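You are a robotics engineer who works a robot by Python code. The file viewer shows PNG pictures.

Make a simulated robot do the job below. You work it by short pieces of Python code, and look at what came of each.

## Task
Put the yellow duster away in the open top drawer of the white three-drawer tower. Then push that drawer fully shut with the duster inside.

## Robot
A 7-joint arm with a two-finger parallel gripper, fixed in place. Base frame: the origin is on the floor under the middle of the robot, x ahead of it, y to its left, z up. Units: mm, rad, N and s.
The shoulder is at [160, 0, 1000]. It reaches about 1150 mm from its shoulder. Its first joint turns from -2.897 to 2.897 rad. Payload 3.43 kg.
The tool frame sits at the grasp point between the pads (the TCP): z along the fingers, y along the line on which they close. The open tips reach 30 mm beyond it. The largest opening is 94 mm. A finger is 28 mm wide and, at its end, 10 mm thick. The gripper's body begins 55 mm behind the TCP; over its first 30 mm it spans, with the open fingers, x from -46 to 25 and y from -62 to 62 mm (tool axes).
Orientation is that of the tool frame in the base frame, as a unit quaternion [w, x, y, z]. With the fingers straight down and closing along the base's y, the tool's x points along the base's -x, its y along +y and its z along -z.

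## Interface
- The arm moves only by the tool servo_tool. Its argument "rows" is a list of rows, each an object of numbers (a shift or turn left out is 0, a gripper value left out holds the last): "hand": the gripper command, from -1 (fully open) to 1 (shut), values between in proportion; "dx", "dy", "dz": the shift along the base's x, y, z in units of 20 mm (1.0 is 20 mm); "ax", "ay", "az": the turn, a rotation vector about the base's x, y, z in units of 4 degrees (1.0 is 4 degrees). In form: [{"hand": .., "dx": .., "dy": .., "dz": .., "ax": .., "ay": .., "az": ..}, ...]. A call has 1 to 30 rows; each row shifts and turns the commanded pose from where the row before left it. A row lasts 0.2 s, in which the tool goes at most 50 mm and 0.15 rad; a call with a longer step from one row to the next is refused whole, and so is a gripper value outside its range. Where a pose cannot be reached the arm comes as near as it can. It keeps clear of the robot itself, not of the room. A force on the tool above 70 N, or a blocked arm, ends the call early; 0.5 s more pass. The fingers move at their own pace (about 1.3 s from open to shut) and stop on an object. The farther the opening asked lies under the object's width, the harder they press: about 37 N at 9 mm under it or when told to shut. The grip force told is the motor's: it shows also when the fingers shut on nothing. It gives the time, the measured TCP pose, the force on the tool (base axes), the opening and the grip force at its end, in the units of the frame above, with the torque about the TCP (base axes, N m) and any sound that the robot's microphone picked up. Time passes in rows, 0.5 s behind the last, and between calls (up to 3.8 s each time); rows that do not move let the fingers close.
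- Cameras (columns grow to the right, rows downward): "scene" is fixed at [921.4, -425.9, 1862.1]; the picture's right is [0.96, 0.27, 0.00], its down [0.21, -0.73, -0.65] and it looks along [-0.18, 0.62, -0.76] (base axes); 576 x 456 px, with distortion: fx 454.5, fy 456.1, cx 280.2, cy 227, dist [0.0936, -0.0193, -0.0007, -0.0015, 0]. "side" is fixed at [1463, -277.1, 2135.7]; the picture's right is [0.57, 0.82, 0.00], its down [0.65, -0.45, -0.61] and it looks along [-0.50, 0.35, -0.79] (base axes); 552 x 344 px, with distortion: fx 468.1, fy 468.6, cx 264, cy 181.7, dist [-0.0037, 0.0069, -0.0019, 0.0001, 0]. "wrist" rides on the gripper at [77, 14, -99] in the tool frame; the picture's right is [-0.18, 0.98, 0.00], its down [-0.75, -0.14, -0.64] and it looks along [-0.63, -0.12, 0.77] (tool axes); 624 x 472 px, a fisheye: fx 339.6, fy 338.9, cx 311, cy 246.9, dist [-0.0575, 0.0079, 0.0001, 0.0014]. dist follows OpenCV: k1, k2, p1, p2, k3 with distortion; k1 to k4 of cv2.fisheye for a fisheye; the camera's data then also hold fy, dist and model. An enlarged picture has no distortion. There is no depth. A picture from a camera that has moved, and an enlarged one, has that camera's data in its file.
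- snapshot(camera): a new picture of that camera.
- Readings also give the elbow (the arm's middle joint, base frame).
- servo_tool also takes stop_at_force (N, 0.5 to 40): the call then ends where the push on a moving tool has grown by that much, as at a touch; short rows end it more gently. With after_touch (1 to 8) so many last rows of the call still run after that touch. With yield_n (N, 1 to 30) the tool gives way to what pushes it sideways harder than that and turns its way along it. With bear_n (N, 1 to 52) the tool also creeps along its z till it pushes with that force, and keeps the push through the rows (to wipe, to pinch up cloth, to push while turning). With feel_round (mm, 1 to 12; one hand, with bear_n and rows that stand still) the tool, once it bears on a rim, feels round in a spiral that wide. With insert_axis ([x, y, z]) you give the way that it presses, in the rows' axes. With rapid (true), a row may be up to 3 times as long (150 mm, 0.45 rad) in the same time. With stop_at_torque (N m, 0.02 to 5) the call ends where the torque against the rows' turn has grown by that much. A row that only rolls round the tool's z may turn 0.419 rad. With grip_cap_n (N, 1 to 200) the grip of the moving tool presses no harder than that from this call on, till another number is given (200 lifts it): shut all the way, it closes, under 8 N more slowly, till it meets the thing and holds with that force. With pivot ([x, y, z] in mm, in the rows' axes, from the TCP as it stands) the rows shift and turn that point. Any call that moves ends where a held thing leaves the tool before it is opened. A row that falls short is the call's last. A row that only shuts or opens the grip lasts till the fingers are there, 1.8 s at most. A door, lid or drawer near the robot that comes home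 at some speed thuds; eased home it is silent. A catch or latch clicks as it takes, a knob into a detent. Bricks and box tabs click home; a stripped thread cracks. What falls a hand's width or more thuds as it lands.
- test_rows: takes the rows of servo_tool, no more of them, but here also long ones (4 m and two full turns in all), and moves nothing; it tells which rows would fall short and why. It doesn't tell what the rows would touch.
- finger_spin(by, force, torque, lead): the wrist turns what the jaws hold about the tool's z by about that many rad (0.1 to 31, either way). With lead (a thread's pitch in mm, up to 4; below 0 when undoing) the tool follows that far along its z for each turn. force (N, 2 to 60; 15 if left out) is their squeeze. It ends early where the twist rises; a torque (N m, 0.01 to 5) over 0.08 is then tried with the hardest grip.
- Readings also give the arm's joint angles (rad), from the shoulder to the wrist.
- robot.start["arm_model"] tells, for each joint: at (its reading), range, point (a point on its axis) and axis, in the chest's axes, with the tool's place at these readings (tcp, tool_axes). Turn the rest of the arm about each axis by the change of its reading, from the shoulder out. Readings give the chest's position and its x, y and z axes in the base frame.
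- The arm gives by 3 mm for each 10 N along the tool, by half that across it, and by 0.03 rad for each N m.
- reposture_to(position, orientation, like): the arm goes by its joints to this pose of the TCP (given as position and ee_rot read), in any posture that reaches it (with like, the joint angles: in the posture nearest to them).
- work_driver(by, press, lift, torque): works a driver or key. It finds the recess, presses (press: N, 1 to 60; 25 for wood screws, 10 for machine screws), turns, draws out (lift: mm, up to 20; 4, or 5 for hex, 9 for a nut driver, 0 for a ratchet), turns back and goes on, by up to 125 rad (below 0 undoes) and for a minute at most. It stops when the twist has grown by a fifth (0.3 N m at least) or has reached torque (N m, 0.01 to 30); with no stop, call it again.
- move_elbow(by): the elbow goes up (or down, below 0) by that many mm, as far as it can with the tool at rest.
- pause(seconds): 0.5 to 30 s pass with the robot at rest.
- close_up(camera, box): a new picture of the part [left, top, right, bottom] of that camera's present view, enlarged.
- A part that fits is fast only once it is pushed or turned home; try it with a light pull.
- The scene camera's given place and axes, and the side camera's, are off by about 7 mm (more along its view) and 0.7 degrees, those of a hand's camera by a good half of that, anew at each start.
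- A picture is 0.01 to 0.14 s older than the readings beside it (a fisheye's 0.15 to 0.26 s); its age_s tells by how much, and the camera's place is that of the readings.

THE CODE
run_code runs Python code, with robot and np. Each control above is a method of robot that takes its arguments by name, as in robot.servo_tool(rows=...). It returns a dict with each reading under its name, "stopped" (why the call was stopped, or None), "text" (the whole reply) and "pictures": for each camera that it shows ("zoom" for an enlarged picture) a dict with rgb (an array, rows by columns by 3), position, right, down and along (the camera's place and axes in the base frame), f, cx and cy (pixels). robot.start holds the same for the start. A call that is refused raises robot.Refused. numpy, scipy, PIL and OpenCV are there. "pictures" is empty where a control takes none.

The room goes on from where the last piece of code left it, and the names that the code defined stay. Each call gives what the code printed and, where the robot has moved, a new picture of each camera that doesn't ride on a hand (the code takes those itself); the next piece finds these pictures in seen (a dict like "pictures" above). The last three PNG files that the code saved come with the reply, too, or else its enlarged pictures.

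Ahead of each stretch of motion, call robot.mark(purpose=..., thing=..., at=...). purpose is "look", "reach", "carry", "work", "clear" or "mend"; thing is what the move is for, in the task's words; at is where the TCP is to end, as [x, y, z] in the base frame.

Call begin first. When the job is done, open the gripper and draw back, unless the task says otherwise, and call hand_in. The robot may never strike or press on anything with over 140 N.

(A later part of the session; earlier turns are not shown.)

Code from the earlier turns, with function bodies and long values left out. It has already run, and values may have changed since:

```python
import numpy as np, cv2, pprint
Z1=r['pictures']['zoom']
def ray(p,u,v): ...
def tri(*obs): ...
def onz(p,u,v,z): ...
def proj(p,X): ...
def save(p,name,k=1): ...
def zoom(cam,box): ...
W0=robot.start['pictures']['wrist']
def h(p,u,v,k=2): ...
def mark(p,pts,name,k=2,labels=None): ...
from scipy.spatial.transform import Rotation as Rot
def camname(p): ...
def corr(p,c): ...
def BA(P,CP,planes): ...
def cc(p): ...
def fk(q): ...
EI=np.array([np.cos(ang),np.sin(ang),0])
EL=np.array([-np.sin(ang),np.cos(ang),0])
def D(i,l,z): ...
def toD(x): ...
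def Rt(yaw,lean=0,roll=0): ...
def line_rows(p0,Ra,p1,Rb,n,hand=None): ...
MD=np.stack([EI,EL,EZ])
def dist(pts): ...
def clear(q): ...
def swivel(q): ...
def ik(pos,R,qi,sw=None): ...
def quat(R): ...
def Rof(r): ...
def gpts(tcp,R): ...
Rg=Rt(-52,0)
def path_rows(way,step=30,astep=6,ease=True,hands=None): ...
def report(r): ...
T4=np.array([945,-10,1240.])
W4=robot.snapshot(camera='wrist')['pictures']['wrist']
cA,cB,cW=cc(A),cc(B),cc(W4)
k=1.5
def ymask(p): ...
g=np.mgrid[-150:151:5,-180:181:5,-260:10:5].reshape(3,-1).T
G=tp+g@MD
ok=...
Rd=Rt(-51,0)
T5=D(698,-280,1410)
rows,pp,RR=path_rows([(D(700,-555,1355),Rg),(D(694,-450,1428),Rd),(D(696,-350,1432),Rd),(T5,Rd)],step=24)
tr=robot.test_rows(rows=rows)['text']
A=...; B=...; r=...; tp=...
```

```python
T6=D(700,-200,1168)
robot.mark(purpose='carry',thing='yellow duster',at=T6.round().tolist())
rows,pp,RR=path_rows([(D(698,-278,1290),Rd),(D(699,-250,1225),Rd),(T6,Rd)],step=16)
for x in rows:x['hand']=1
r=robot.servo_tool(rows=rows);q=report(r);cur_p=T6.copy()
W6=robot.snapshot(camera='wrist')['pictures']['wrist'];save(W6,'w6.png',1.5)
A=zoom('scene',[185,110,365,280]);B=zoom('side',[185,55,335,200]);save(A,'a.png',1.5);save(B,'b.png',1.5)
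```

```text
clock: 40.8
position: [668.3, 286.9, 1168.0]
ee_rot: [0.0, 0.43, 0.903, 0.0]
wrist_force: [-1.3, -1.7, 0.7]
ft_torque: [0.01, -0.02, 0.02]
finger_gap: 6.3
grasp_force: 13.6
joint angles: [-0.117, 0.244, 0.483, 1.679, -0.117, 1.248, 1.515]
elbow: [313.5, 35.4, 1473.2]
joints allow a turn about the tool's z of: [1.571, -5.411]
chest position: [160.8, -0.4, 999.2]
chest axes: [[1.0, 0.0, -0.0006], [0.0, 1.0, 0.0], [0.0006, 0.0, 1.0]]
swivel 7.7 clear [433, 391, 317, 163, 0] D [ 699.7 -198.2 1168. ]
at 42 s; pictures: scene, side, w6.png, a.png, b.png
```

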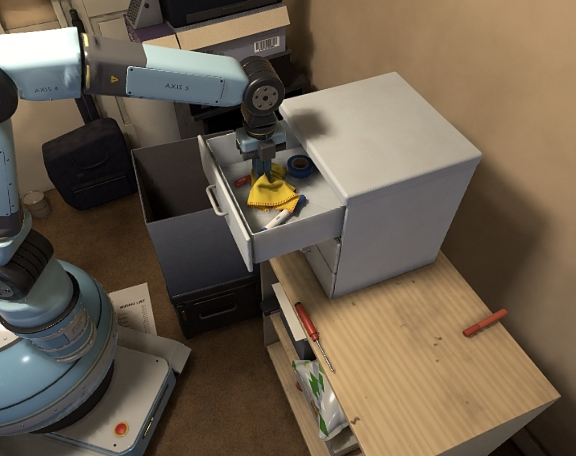

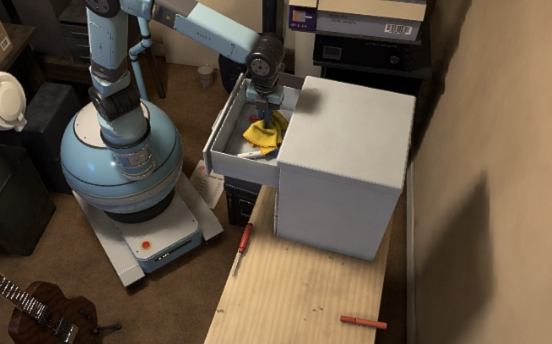

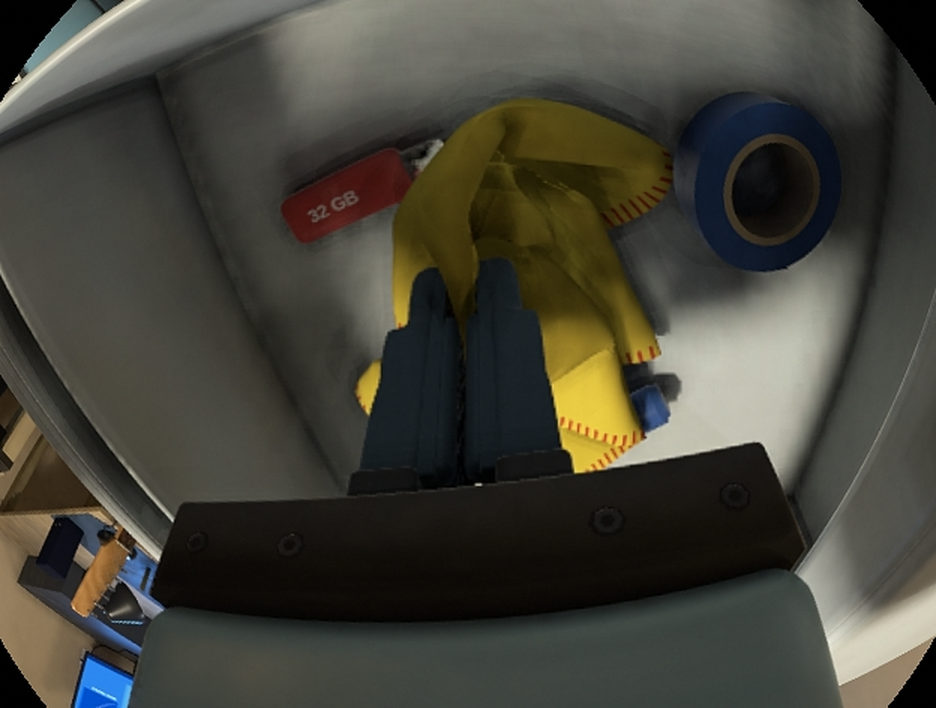

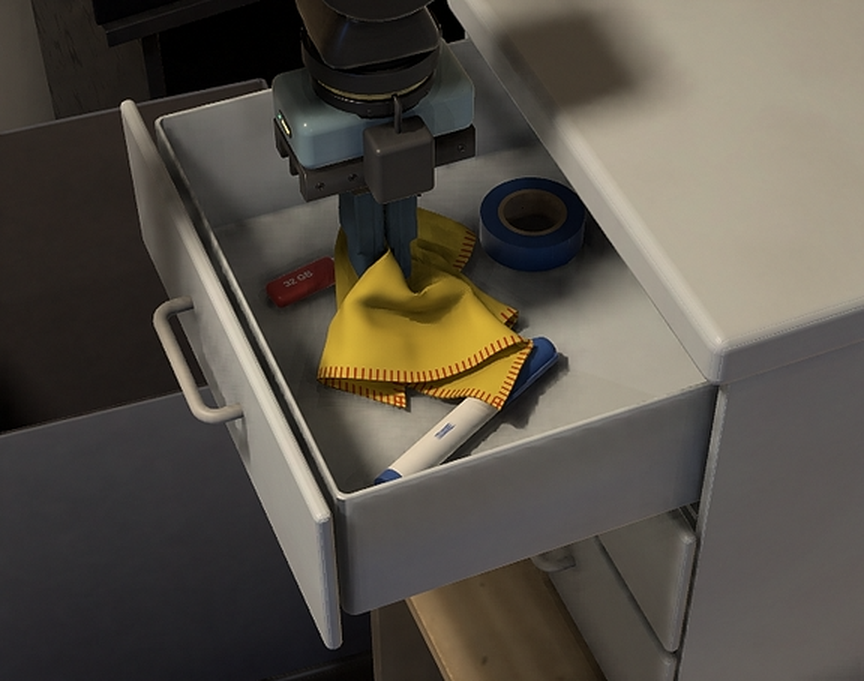

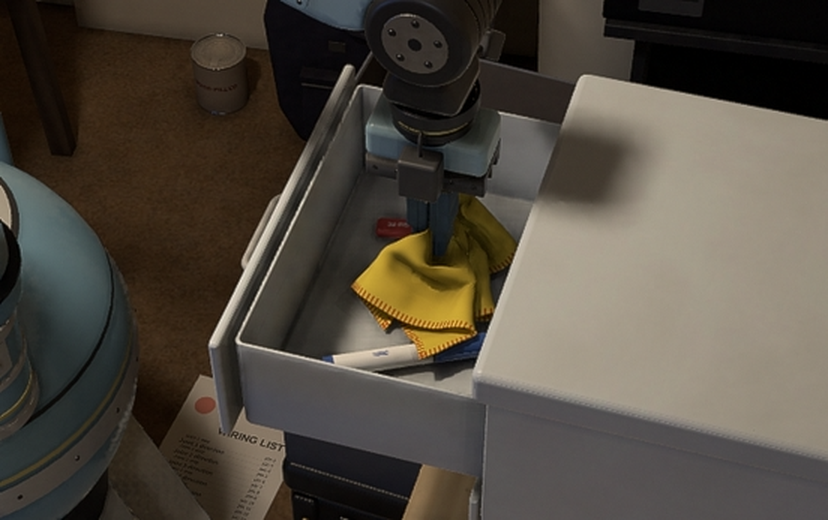

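```python
T7=D(690,-205,1275)
robot.mark(purpose='clear',thing='yellow duster',at=T7.round().tolist())
rows,pp,RR=path_rows([(D(700,-200,1215),Rd),(T7,Rd)],step=18)
rows=[{'hand':0.0}]*2+rows
r=robot.servo_tool(rows=rows);q=report(r);cur_p=T7.copy()
W7=robot.snapshot(camera='wrist')['pictures']['wrist'];save(W7,'w7.png',1.5)
A=zoom('scene',[185,110,365,280]);B=zoom('side',[185,55,335,200]);save(A,'a.png',2);save(B,'b.png',2)
```

```text
clock: 46.2
position: [664.4, 275.8, 1274.1]
ee_rot: [-0.001, 0.43, 0.903, 0.001]
wrist_force: [0.2, -1.0, 0.4]
ft_torque: [-0.02, 0.01, 0.04]
finger_gap: 47.1
grasp_force: 0.0
joint angles: [-0.112, 0.195, 0.471, 1.494, -0.086, 1.473, 1.473]
elbow: [290.2, 33.7, 1480.2]
joints allow a turn about the tool's z of: [1.571, -5.236]
chest position: [160.7, -0.4, 999.2]
chest axes: [[1.0, 0.0, -0.0005], [0.0, 1.0, 0.0], [0.0005, 0.0, 1.0]]
swivel 6.6 clear [439, 405, 364, 262, 72] D [ 689.7 -204.4 1274.1]
at 46 s; pictures: scene, side, w7.png, a.png, b.png
```

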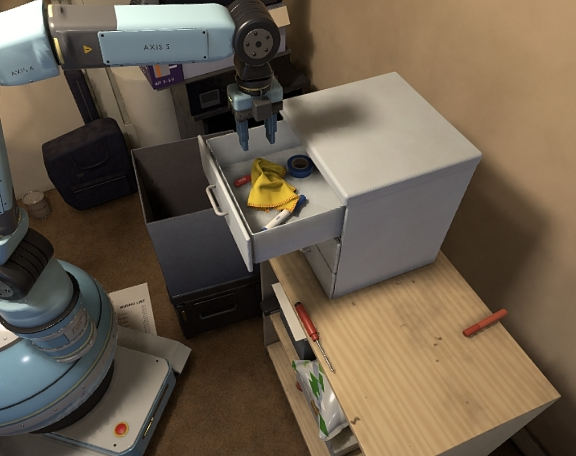

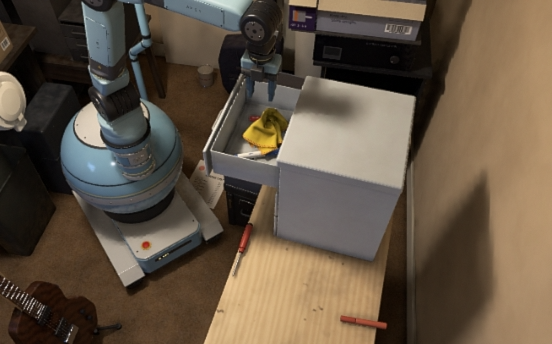

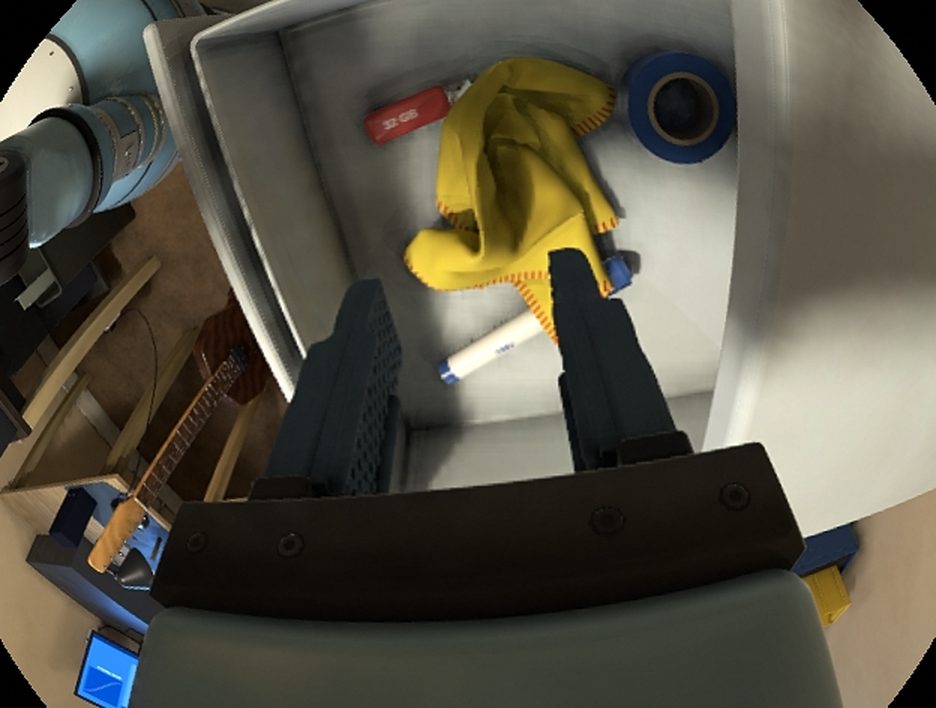

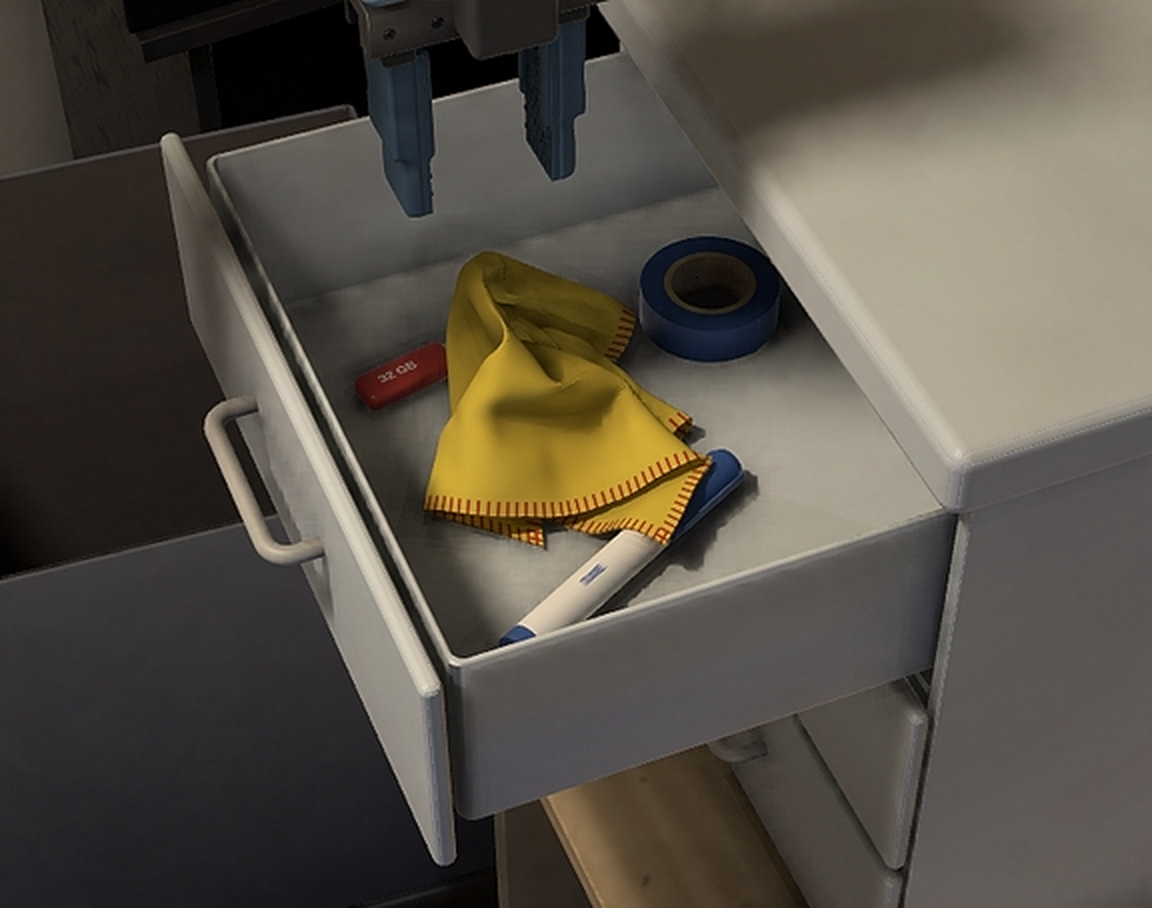

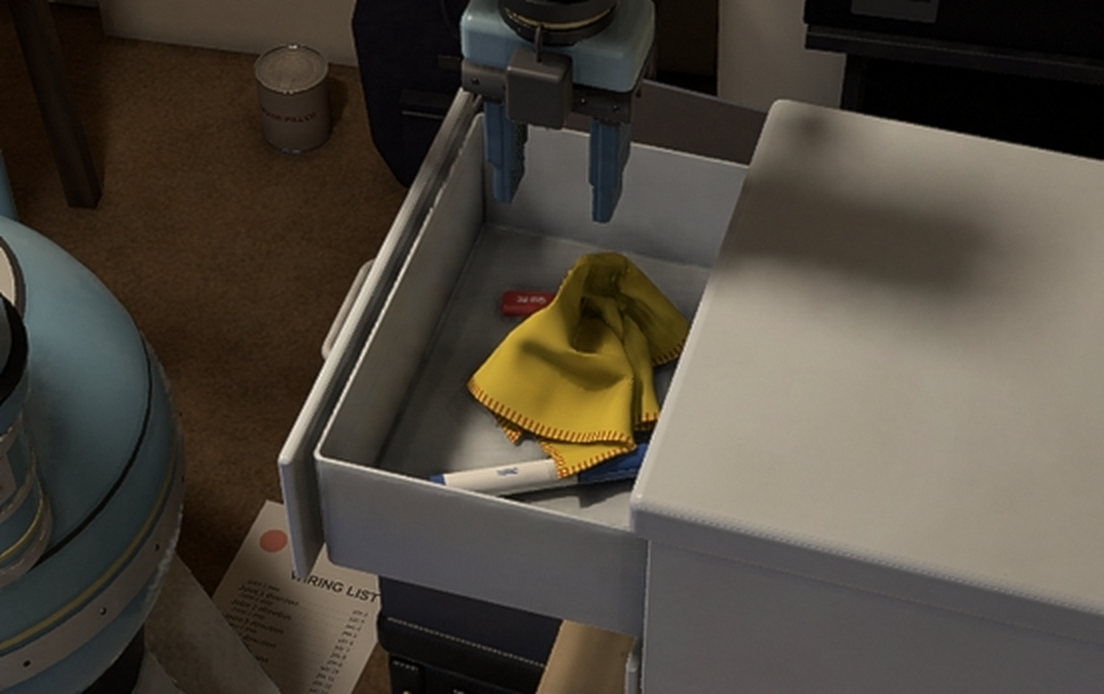

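```python
cA,cB,cW=cc(A),cc(B),cc(W7)
for n,o in {'peak':[h(cA,487,256),h(cB,605,256),h(cW,515,66,1.5)],'mid':[h(cA,510,345),h(cB,560,305),h(cW,482,255,1.5)],'left':[h(cA,426,505),h(cB,468,388),h(cW,405,258,1.5)],
  'hbar_far':[h(cA,212,425),h(cB,369,265),h(cc(W0),945,268)],'hbar_near':[h(cA,272,553),h(cB,327,352)],'panel_far':[h(cA,169,137),h(cW,150,28,1.5)],'box_far':[h(cA,211,161),h(cW,195,43,1.5)]}.items():
    x,e=tri(*o);print(n,toD(x),e)
# hull top
g=np.mgrid[610:800:4,-390:-100:4,1105:1230:4].reshape(3,-1).T;G=g@MD;ok=np.ones(len(G),bool)
for p in (cA,cB,cW):
    m=cv2.dilate(ymask(p).astype(np.uint8),np.ones((3,3)))>0;uv=proj(p,G).round().astype(int)
    ins=(uv[:,0]>=0)&(uv[:,1]>=0)&(uv[:,0]<m.shape[1])&(uv[:,1]<m.shape[0]);o=np.zeros(len(G),bool);o[ins]=m[uv[ins,1],uv[ins,0]];ok&=o
print('hull',g[ok].min(0),g[ok].max(0))
Rp=Rot.from_rotvec(-EL*np.radians(45)).as_matrix()@Rt(-50.95,0);print(MD@Rp)
def tcp_for(i,z,l=-245): return D(i,l,z)-30*Rp[:,2]-10*Rp[:,1]
qq=q
for i in (575,690,795):
    qq,e=ik(tcp_for(i,1187),Rp,qq,7);print(i,e,qq.round(2),fk(qq)[2][3].round(),toD(tcp_for(i,1187)))
save(zoom('scene',[290,190,380,300]),'c.png',1.5)
```

```text
peak [ 712.  -148.8 1150.1] [0.4, 6.6, 6.9]
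mid [ 693.6 -223.9 1172.4] [2.1, 4.3, 3.2]
left [ 645.4 -247.3 1114.4] [1.9, 2.3, 1.5]
hbar_far [ 571.6 -206.4 1157.6] [2.0, 1.4, 3.2]
hbar_near [ 571.2 -285.2 1159.1] [0.1, 0.1]
panel_far [ 595.5  -86.  1204.2] [0.4, 0.4]
box_far [ 608.7 -100.1 1198. ] [0.4, 0.4]
hull [ 646 -302 1105] [ 766 -146 1209]
[[ 0.     0.707  0.707]
 [ 1.     0.    -0.   ]
 [ 0.     0.707 -0.707]]
575 1.6210991102415954e-06 [-0.55 -0.32 -0.27  2.3   0.48  0.46  0.79] [  67.  -70. 1487.] [ 546.7 -245.  1201.1]
690 1.8338802666292806e-06 [-1.24 -0.13 -0.84  2.11  0.33  0.38  1.  ] [ 179.  -43. 1499.] [ 661.7 -245.  1201.1]
795 2.8184408621173837e-06 [0.28 0.15 0.75 1.89 0.21 0.39 1.16] [ 269.   -1. 1489.] [ 766.7 -245.  1201.1]
at 46 s; pictures: c.png
```

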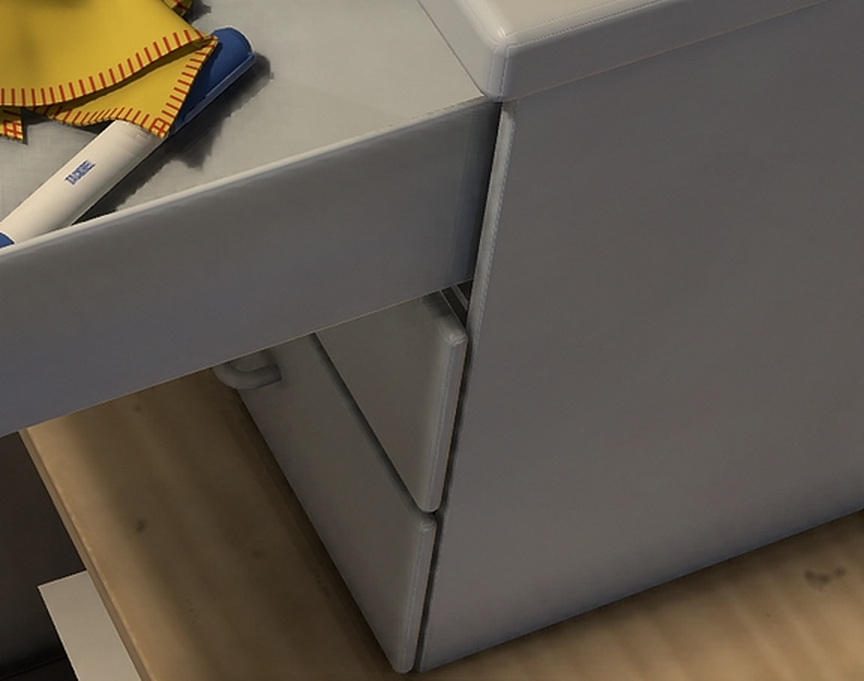

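```python
def Rl(a): return Rot.from_rotvec(-EL*np.radians(a)).as_matrix()@Rt(-50.95,0)
T8=tcp_for(577,1187)
robot.mark(purpose='reach',thing='top drawer',at=T8.round().tolist())
rows,pp,RR=path_rows([(D(605,-230,1280),Rl(20)),(D(552,-244,1250),Rl(39)),(T8,Rp)],step=20,astep=4.5)
for x in rows:x['hand']=1
tr=robot.test_rows(rows=rows)['text'];print(len(rows),tr)
for p_,R_ in zip(pp,RR.as_matrix()): print(toD(p_+30*R_[:,2]+10*R_[:,1]),end=' ')
if tr.startswith('every'):
    r=robot.servo_tool(rows=rows);q=report(r);cur_p=T8.copy();cur_R=Rp.copy()
    W8=robot.snapshot(camera='wrist')['pictures']['wrist'];save(W8,'w8.png',2)
    A8=zoom('scene',[150,100,365,280]);B8=zoom('side',[160,55,335,200]);save(A8,'a.png',1.5);save(B8,'b.png',1.5)
```

```text
14 every row is in reach
[ 700. -205. 1245.] [ 693.6 -207.2 1246.3] [ 680.4 -211.6 1248.6] [ 663.8 -217.2 1250.9] [ 648.5 -222.3 1252.7] [ 634.5 -226.9 1254.2] [ 621.9 -230.9 1255.4] [ 609.  -234.8 1254.2] [ 596.3 -238.5 1250.1] [ 585.8 -241.6 1243.8] [ 579.6 -243.6 1236.3] [ 577.9 -244.3 1226.3] [ 577.  -244.8 1209.6] [ 576.9 -245.  1194.4] [ 577. -245. 1187.] clock: 50.1
position: [580.6, 153.6, 1198.0]
ee_rot: [0.161, 0.397, 0.835, 0.345]
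wrist_force: [0.3, 0.6, 0.9]
ft_torque: [-0.01, 0.03, 0.01]
finger_gap: 0.0
grasp_force: 28.7
joint angles: [-0.082, -0.298, 0.093, 2.295, 0.764, 0.56, 0.531]
elbow: [53.1, -5.9, 1487.5]
joints allow a turn about the tool's z of: [2.618, -5.411]
chest position: [160.6, -0.4, 999.3]
chest axes: [[1.0, 0.0, -0.0004], [0.0, 1.0, 0.0], [0.0004, 0.0, 1.0]]
swivel -2.3 clear [473, 500, 498, 232, 40] D [ 547.7 -246.5 1198. ]
at 50 s; pictures: scene, side, w8.png, a.png, b.png
```

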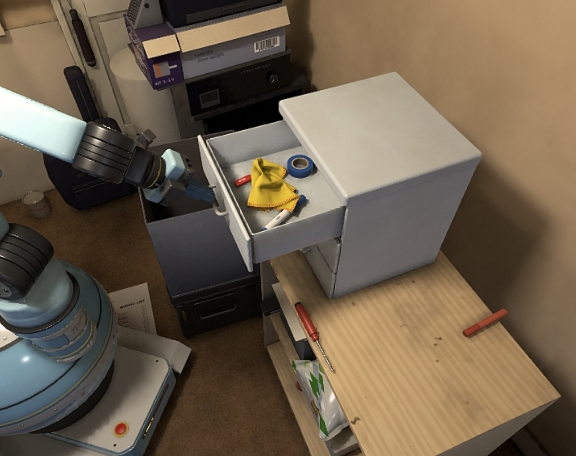

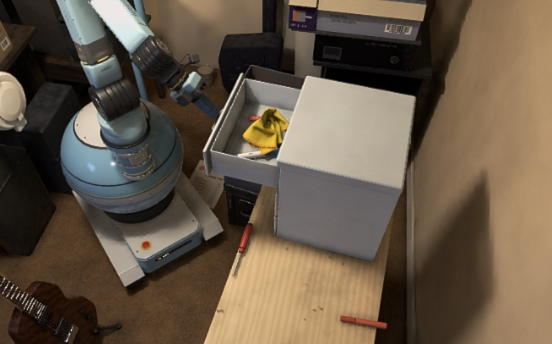

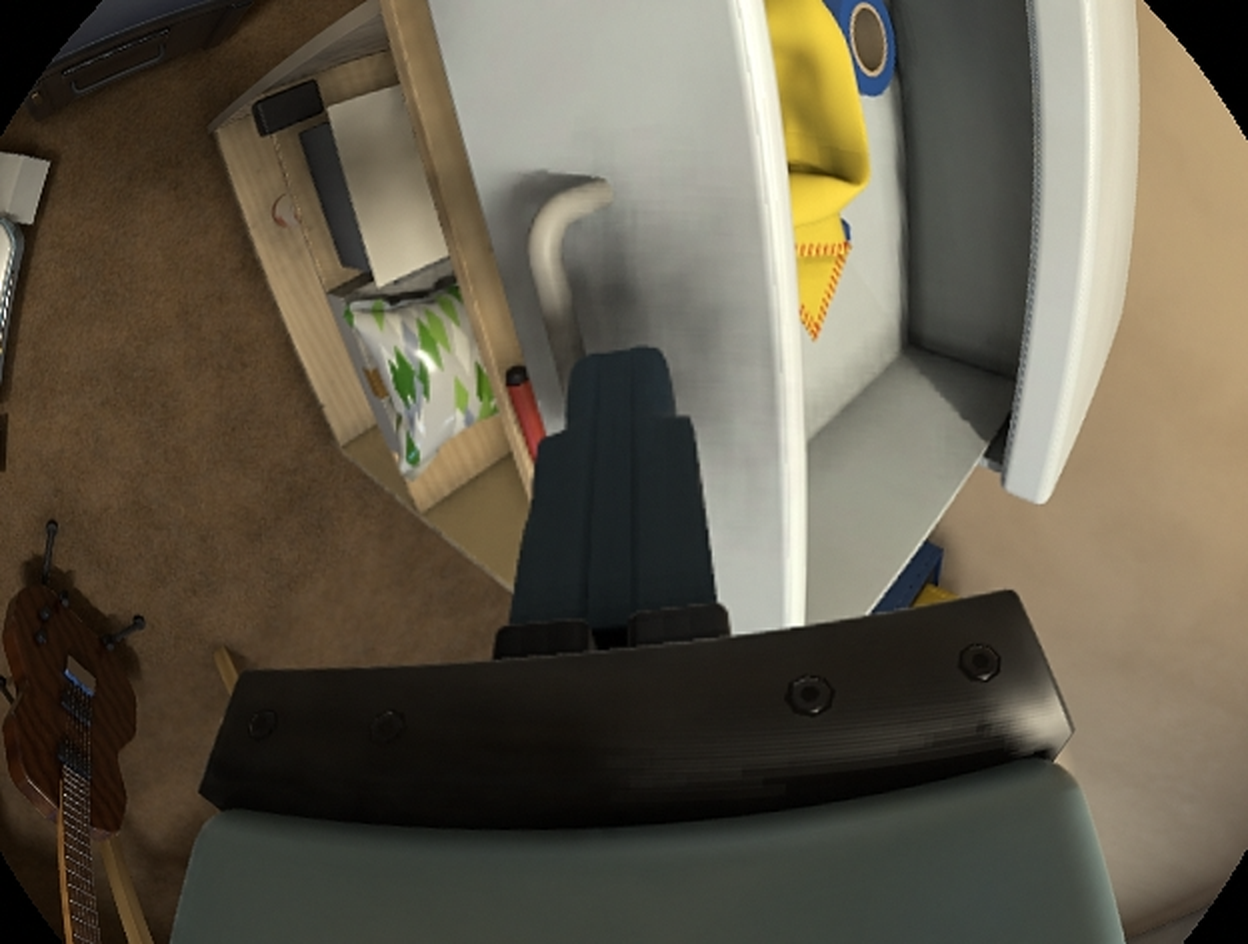

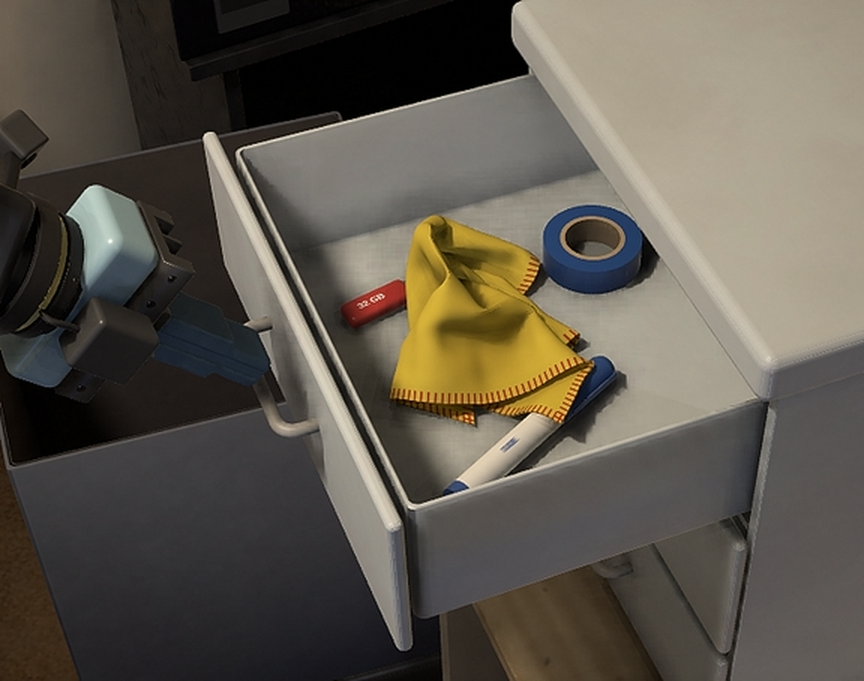

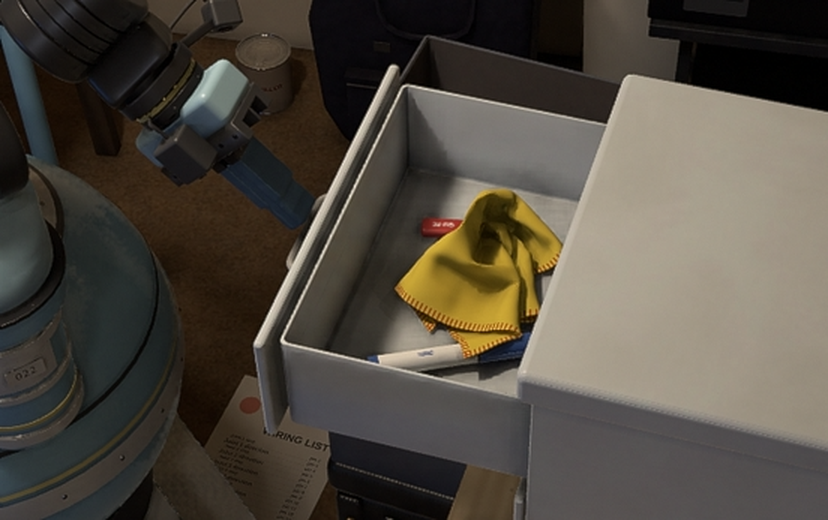

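```python
robot.mark(purpose='work',thing='top drawer',at=tcp_for(793,1187).round().tolist())
def push(mm): return {'dx':float(EI[0]*mm/20),'dy':float(EI[1]*mm/20),'hand':1}
rows=[push(4)]*4+[push(10)]*18
r=robot.servo_tool(rows=rows,stop_at_force=18);q=report(r)
print('force D',toD(r['wrist_force']),'edge',toD(np.array(r['position'])+30*Rp[:,2]+10*Rp[:,1]))
W9=robot.snapshot(camera='wrist')['pictures']['wrist'];save(W9,'w9.png',1.5)
A9=zoom('scene',[240,100,400,300]);save(A9,'a.png',1.5)
```

```text
clock: 58.4
position: [733.5, 278.5, 1197.8]
ee_rot: [0.161, 0.397, 0.835, 0.345]
wrist_force: [0.2, -1.3, 0.2]
ft_torque: [0.0, 0.0, 0.03]
finger_gap: 0.0
grasp_force: 28.9
joint angles: [-0.133, 0.077, 0.267, 1.936, 0.476, 0.415, 0.913]
elbow: [237.3, 21.8, 1494.6]
joints allow a turn about the tool's z of: [2.094, -5.236]
chest position: [160.8, -0.4, 999.2]
chest axes: [[1.0, 0.0, -0.0006], [0.0, 1.0, 0.0], [0.0006, 0.0, 1.0]]
swivel 1.4 clear [454, 436, 366, 140, 0] D [ 745.1 -245.8 1197.8]
force D [-0.7 -1.1  0.2] edge [ 773.4 -245.8 1183.7]
at 58 s; pictures: scene, side, w9.png, a.png
```

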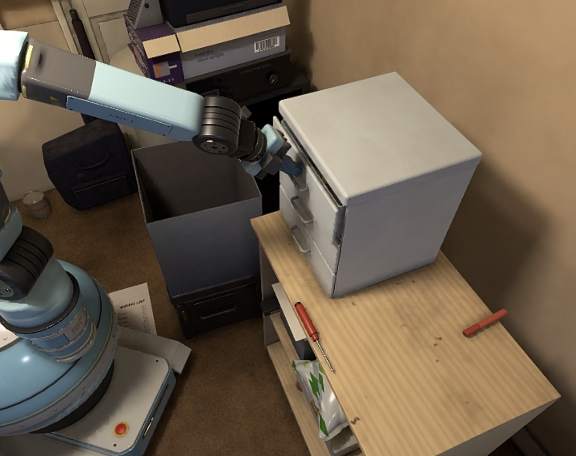

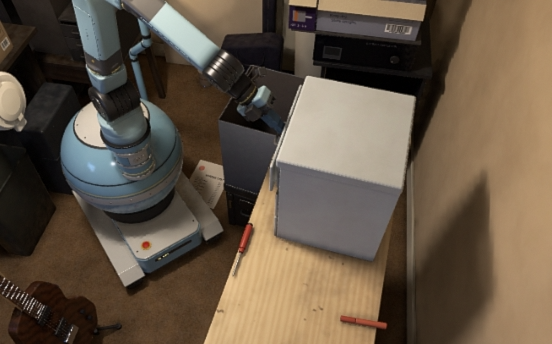

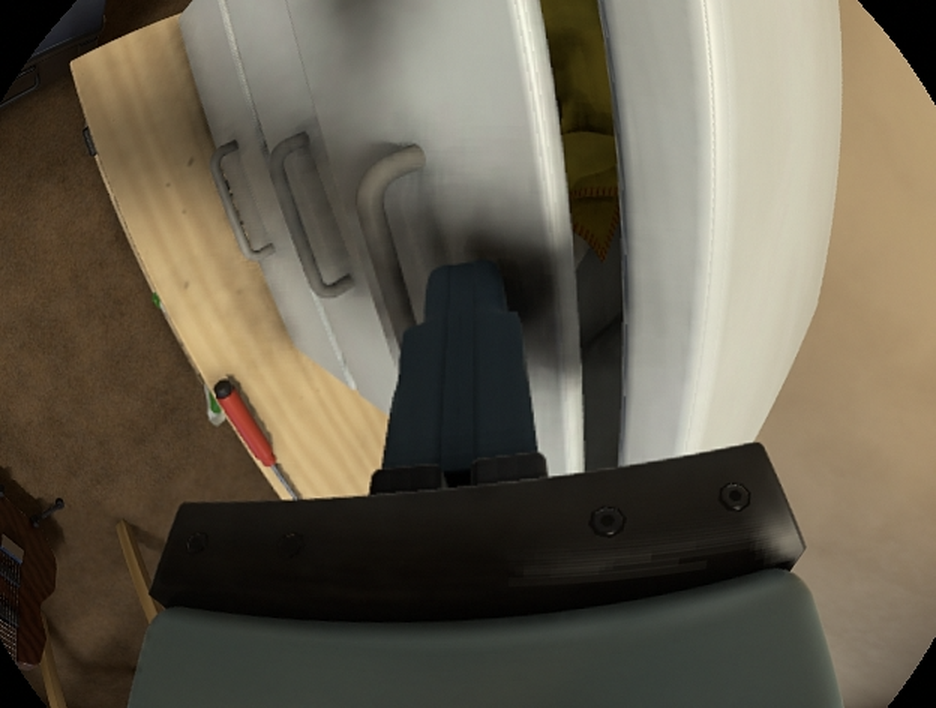

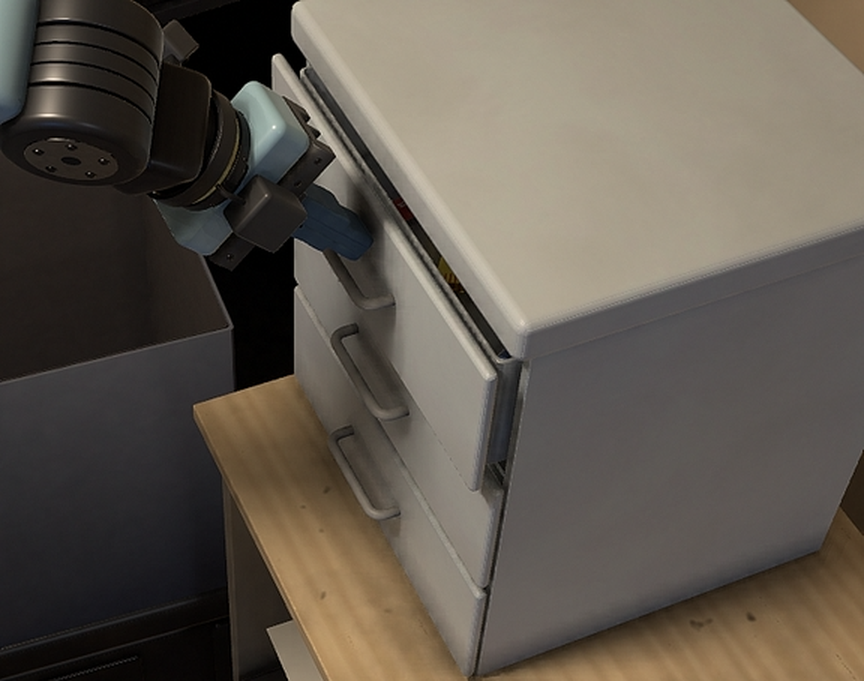

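```python
rows=[push(3)]*4+[push(1.5)]*13
r=robot.servo_tool(rows=rows,stop_at_force=9);q=report(r)
print('force D',toD(r['wrist_force']),'edge',toD(np.array(r['position'])+30*Rp[:,2]+10*Rp[:,1]))
W10=robot.snapshot(camera='wrist')['pictures']['wrist'];save(W10,'w10.png',1.5)
A10=zoom('scene',[300,180,390,305]);save(A10,'a.png',1.5)
B10=zoom('side',[240,140,320,245]);save(B10,'b.png',1.5)
```

```text
clock: 61.2
position: [748.4, 291.3, 1200.9]
ee_rot: [0.163, 0.397, 0.834, 0.346]
wrist_force: [-0.6, -1.2, 0.6]
ft_torque: [0.02, -0.01, 0.0]
finger_gap: 0.0
grasp_force: 28.8
joint angles: [-0.155, 0.11, 0.262, 1.888, 0.426, 0.419, 0.967]
elbow: [252.7, 26.3, 1490.0]
joints allow a turn about the tool's z of: [2.094, -5.236]
chest position: [160.6, -0.4, 999.3]
chest axes: [[1.0, 0.0, -0.0004], [0.0, 1.0, 0.0], [0.0004, 0.0, 1.0]]
heard: thud
stopped in row 12: the force on the tool changed by as much as was asked; the commanded pose now lies on the row's line, as far along as the tool got
swivel 2.0 clear [450, 428, 355, 144, 0] D [ 764.7 -245.3 1200.9]
force D [-1.2 -0.6  0.6] edge [ 793.  -245.3 1186.8]
at 61 s; pictures: scene, side, w10.png, a.png, b.png
```

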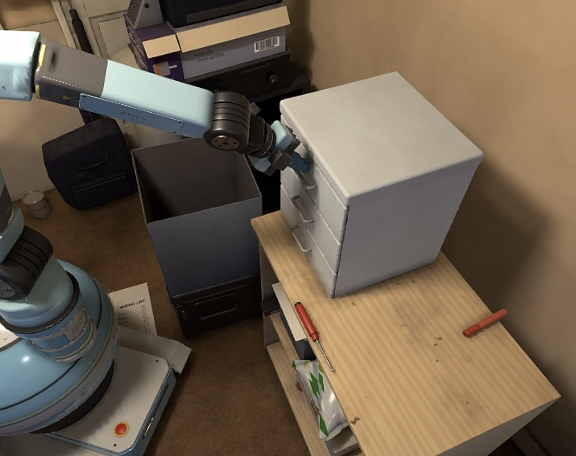

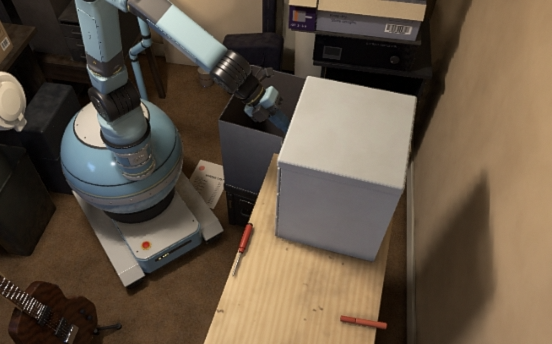

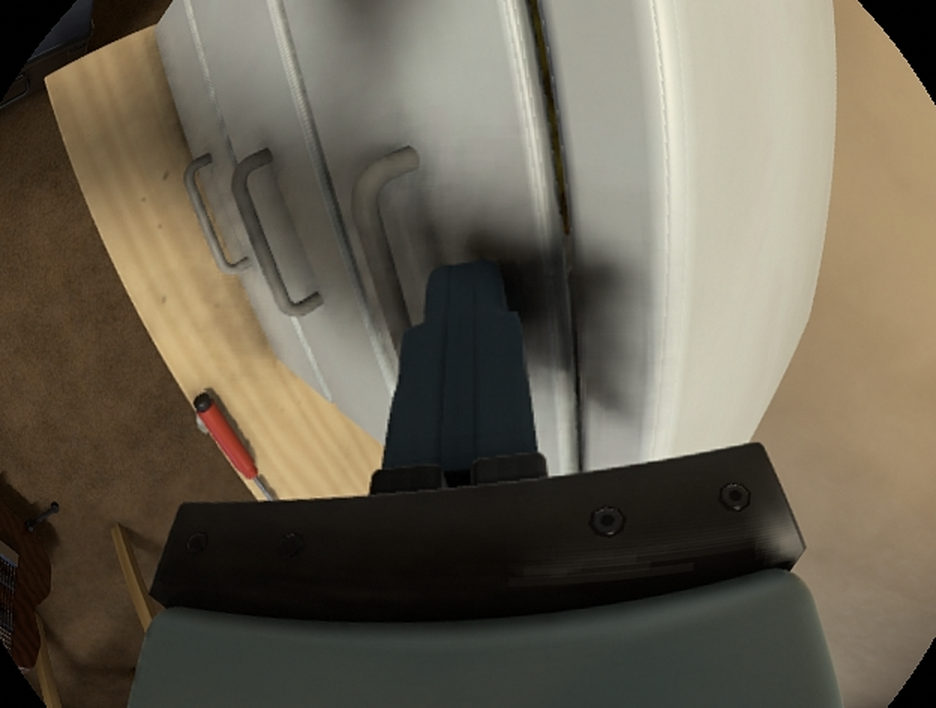

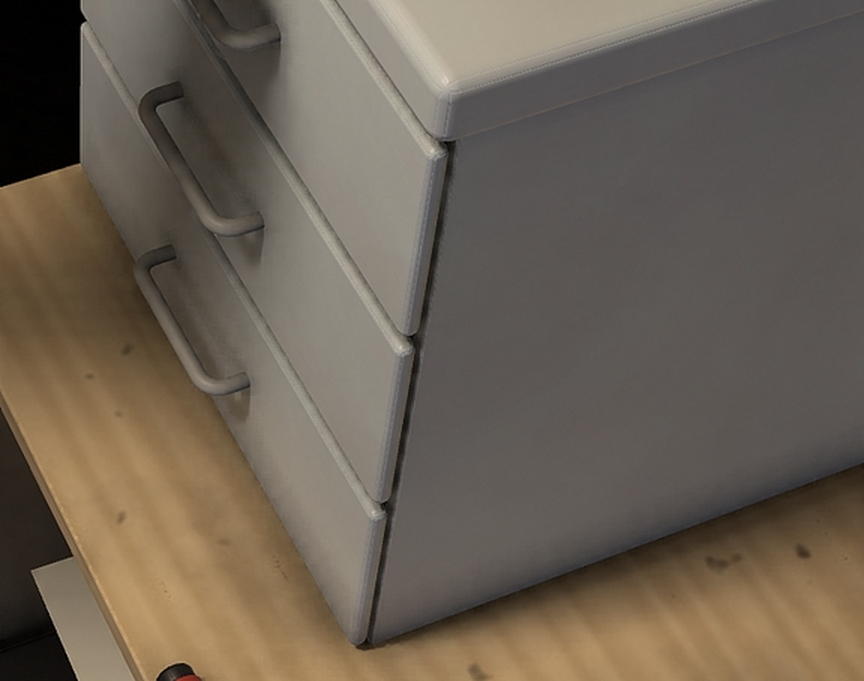

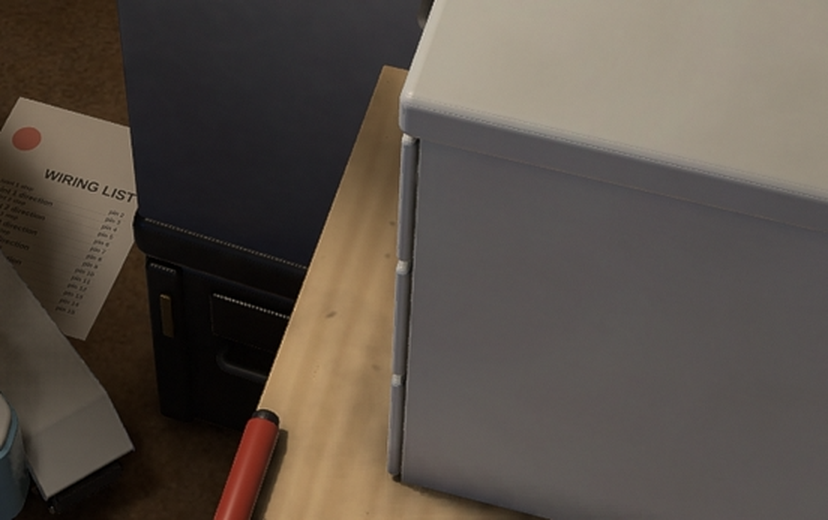

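```python
cur_p=np.array(r['position'],float);cur_R=Rp.copy()
T11=D(630,-245,1310)
robot.mark(purpose='clear',thing='top drawer',at=T11.round().tolist())
rows,pp,RR=path_rows([(T11,Rp)],step=22)
for x,p_ in zip(rows,pp[:-1]): x['hand']=1 if np.linalg.norm(p_-cur_p)<55 else -1
rows+=[{'hand':-1}]
r=robot.servo_tool(rows=rows);q=report(r)
W11=robot.snapshot(camera='wrist')['pictures']['wrist'];save(W11,'w11.png',1.5)
A11=zoom('scene',[180,60,500,310]);save(A11,'a.png',2)
B11=zoom('side',[240,140,320,245]);save(B11,'b.png',1.5)
# how far the tower moved
g0=cv2.cvtColor(Z1['rgb'],cv2.COLOR_RGB2GRAY);g1=cv2.cvtColor(A11['rgb'],cv2.COLOR_RGB2GRAY)
p0=np.float32([[389,23],[543,171],[460,364],[302,245]]).reshape(-1,1,2)
p1,st,_=cv2.calcOpticalFlowPyrLK(g0,g1,p0,None,winSize=(15,15),maxLevel=1)
for a,b,z in zip(p0[:,0],p1[:,0],(1240,1240,865,1240)): print(toD(onz(cc(A11),*b,z)-onz(cc(Z1),*a,z)))
```

```text
clock: 63.7
position: [643.8, 206.3, 1306.7]
ee_rot: [0.166, 0.396, 0.835, 0.345]
wrist_force: [0.5, 0.0, -0.6]
ft_torque: [0.02, -0.01, 0.01]
finger_gap: 93.8
grasp_force: 0.0
joint angles: [-0.084, -0.199, 0.182, 1.962, 0.51, 0.691, 0.88]
elbow: [102.1, 1.4, 1494.8]
joints allow a turn about the tool's z of: [2.269, -5.236]
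chest position: [160.7, -0.4, 999.3]
chest axes: [[1.0, 0.0, -0.0005], [0.0, 1.0, 0.0], [0.0005, 0.0, 1.0]]
swivel -3.1 clear [473, 488, 483, 270, 104] D [ 629.9 -245.4 1306.7]
[2.8 0.  0. ]
[ 2.7 -0.   0. ]
[ 2.3 -0.2  0. ]
[2.7 0.1 0. ]
at 64 s; pictures: scene, side, w11.png, a.png, b.png
```

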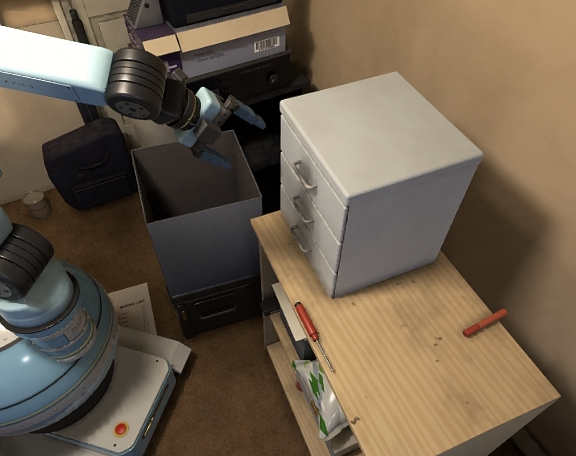

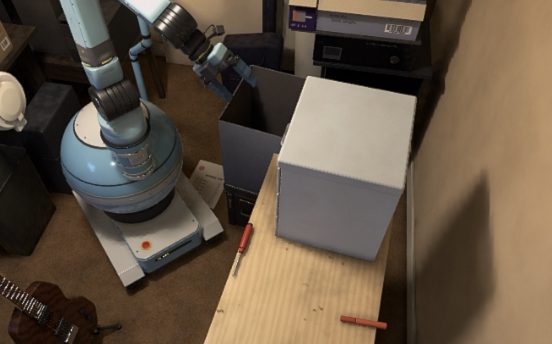

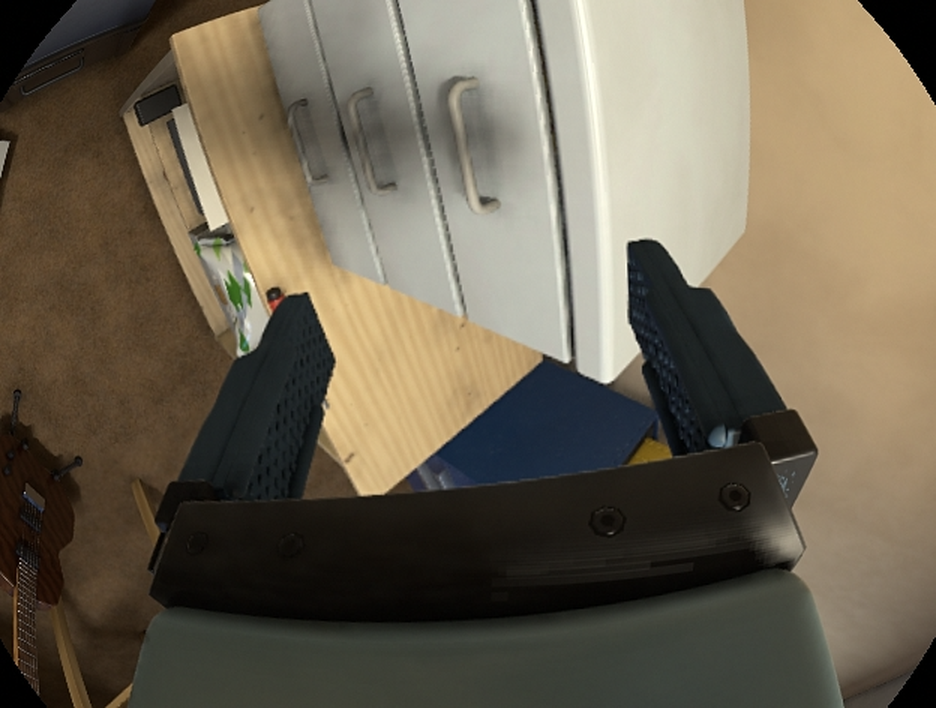

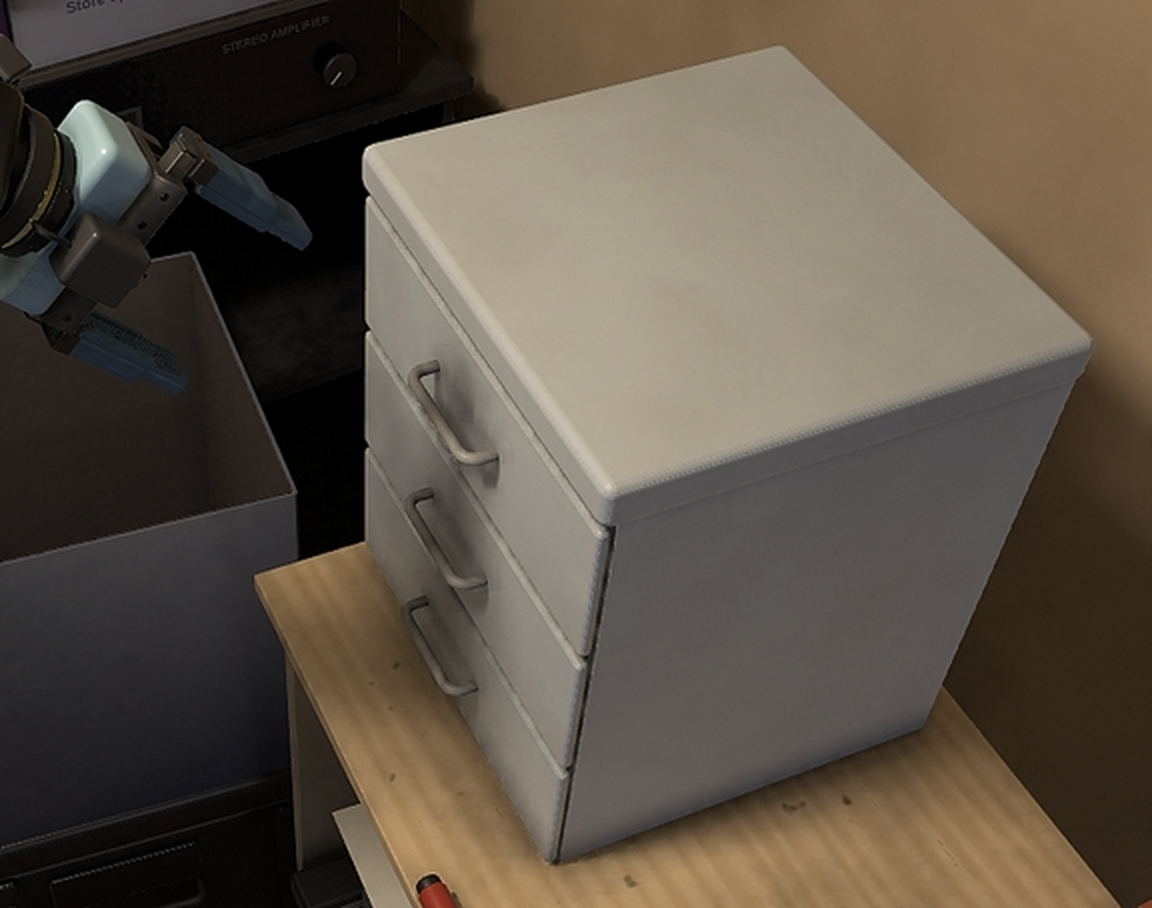

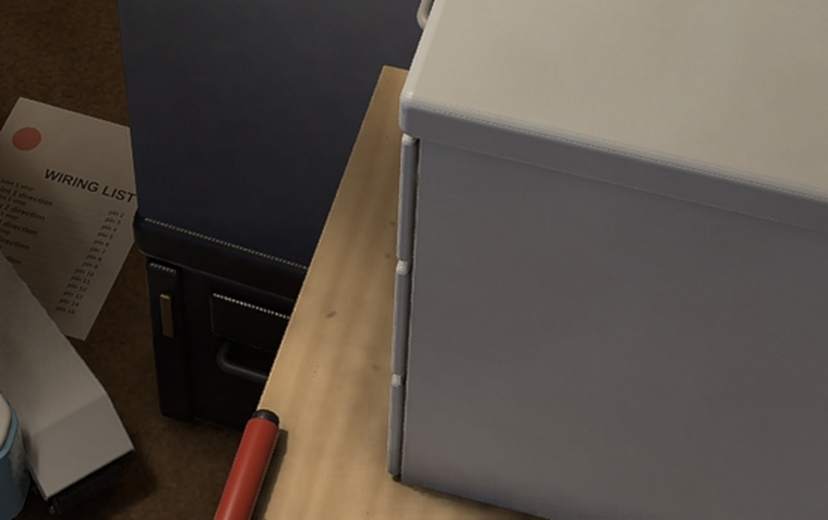

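Request:
hand_in()

```text
Handed in.
```

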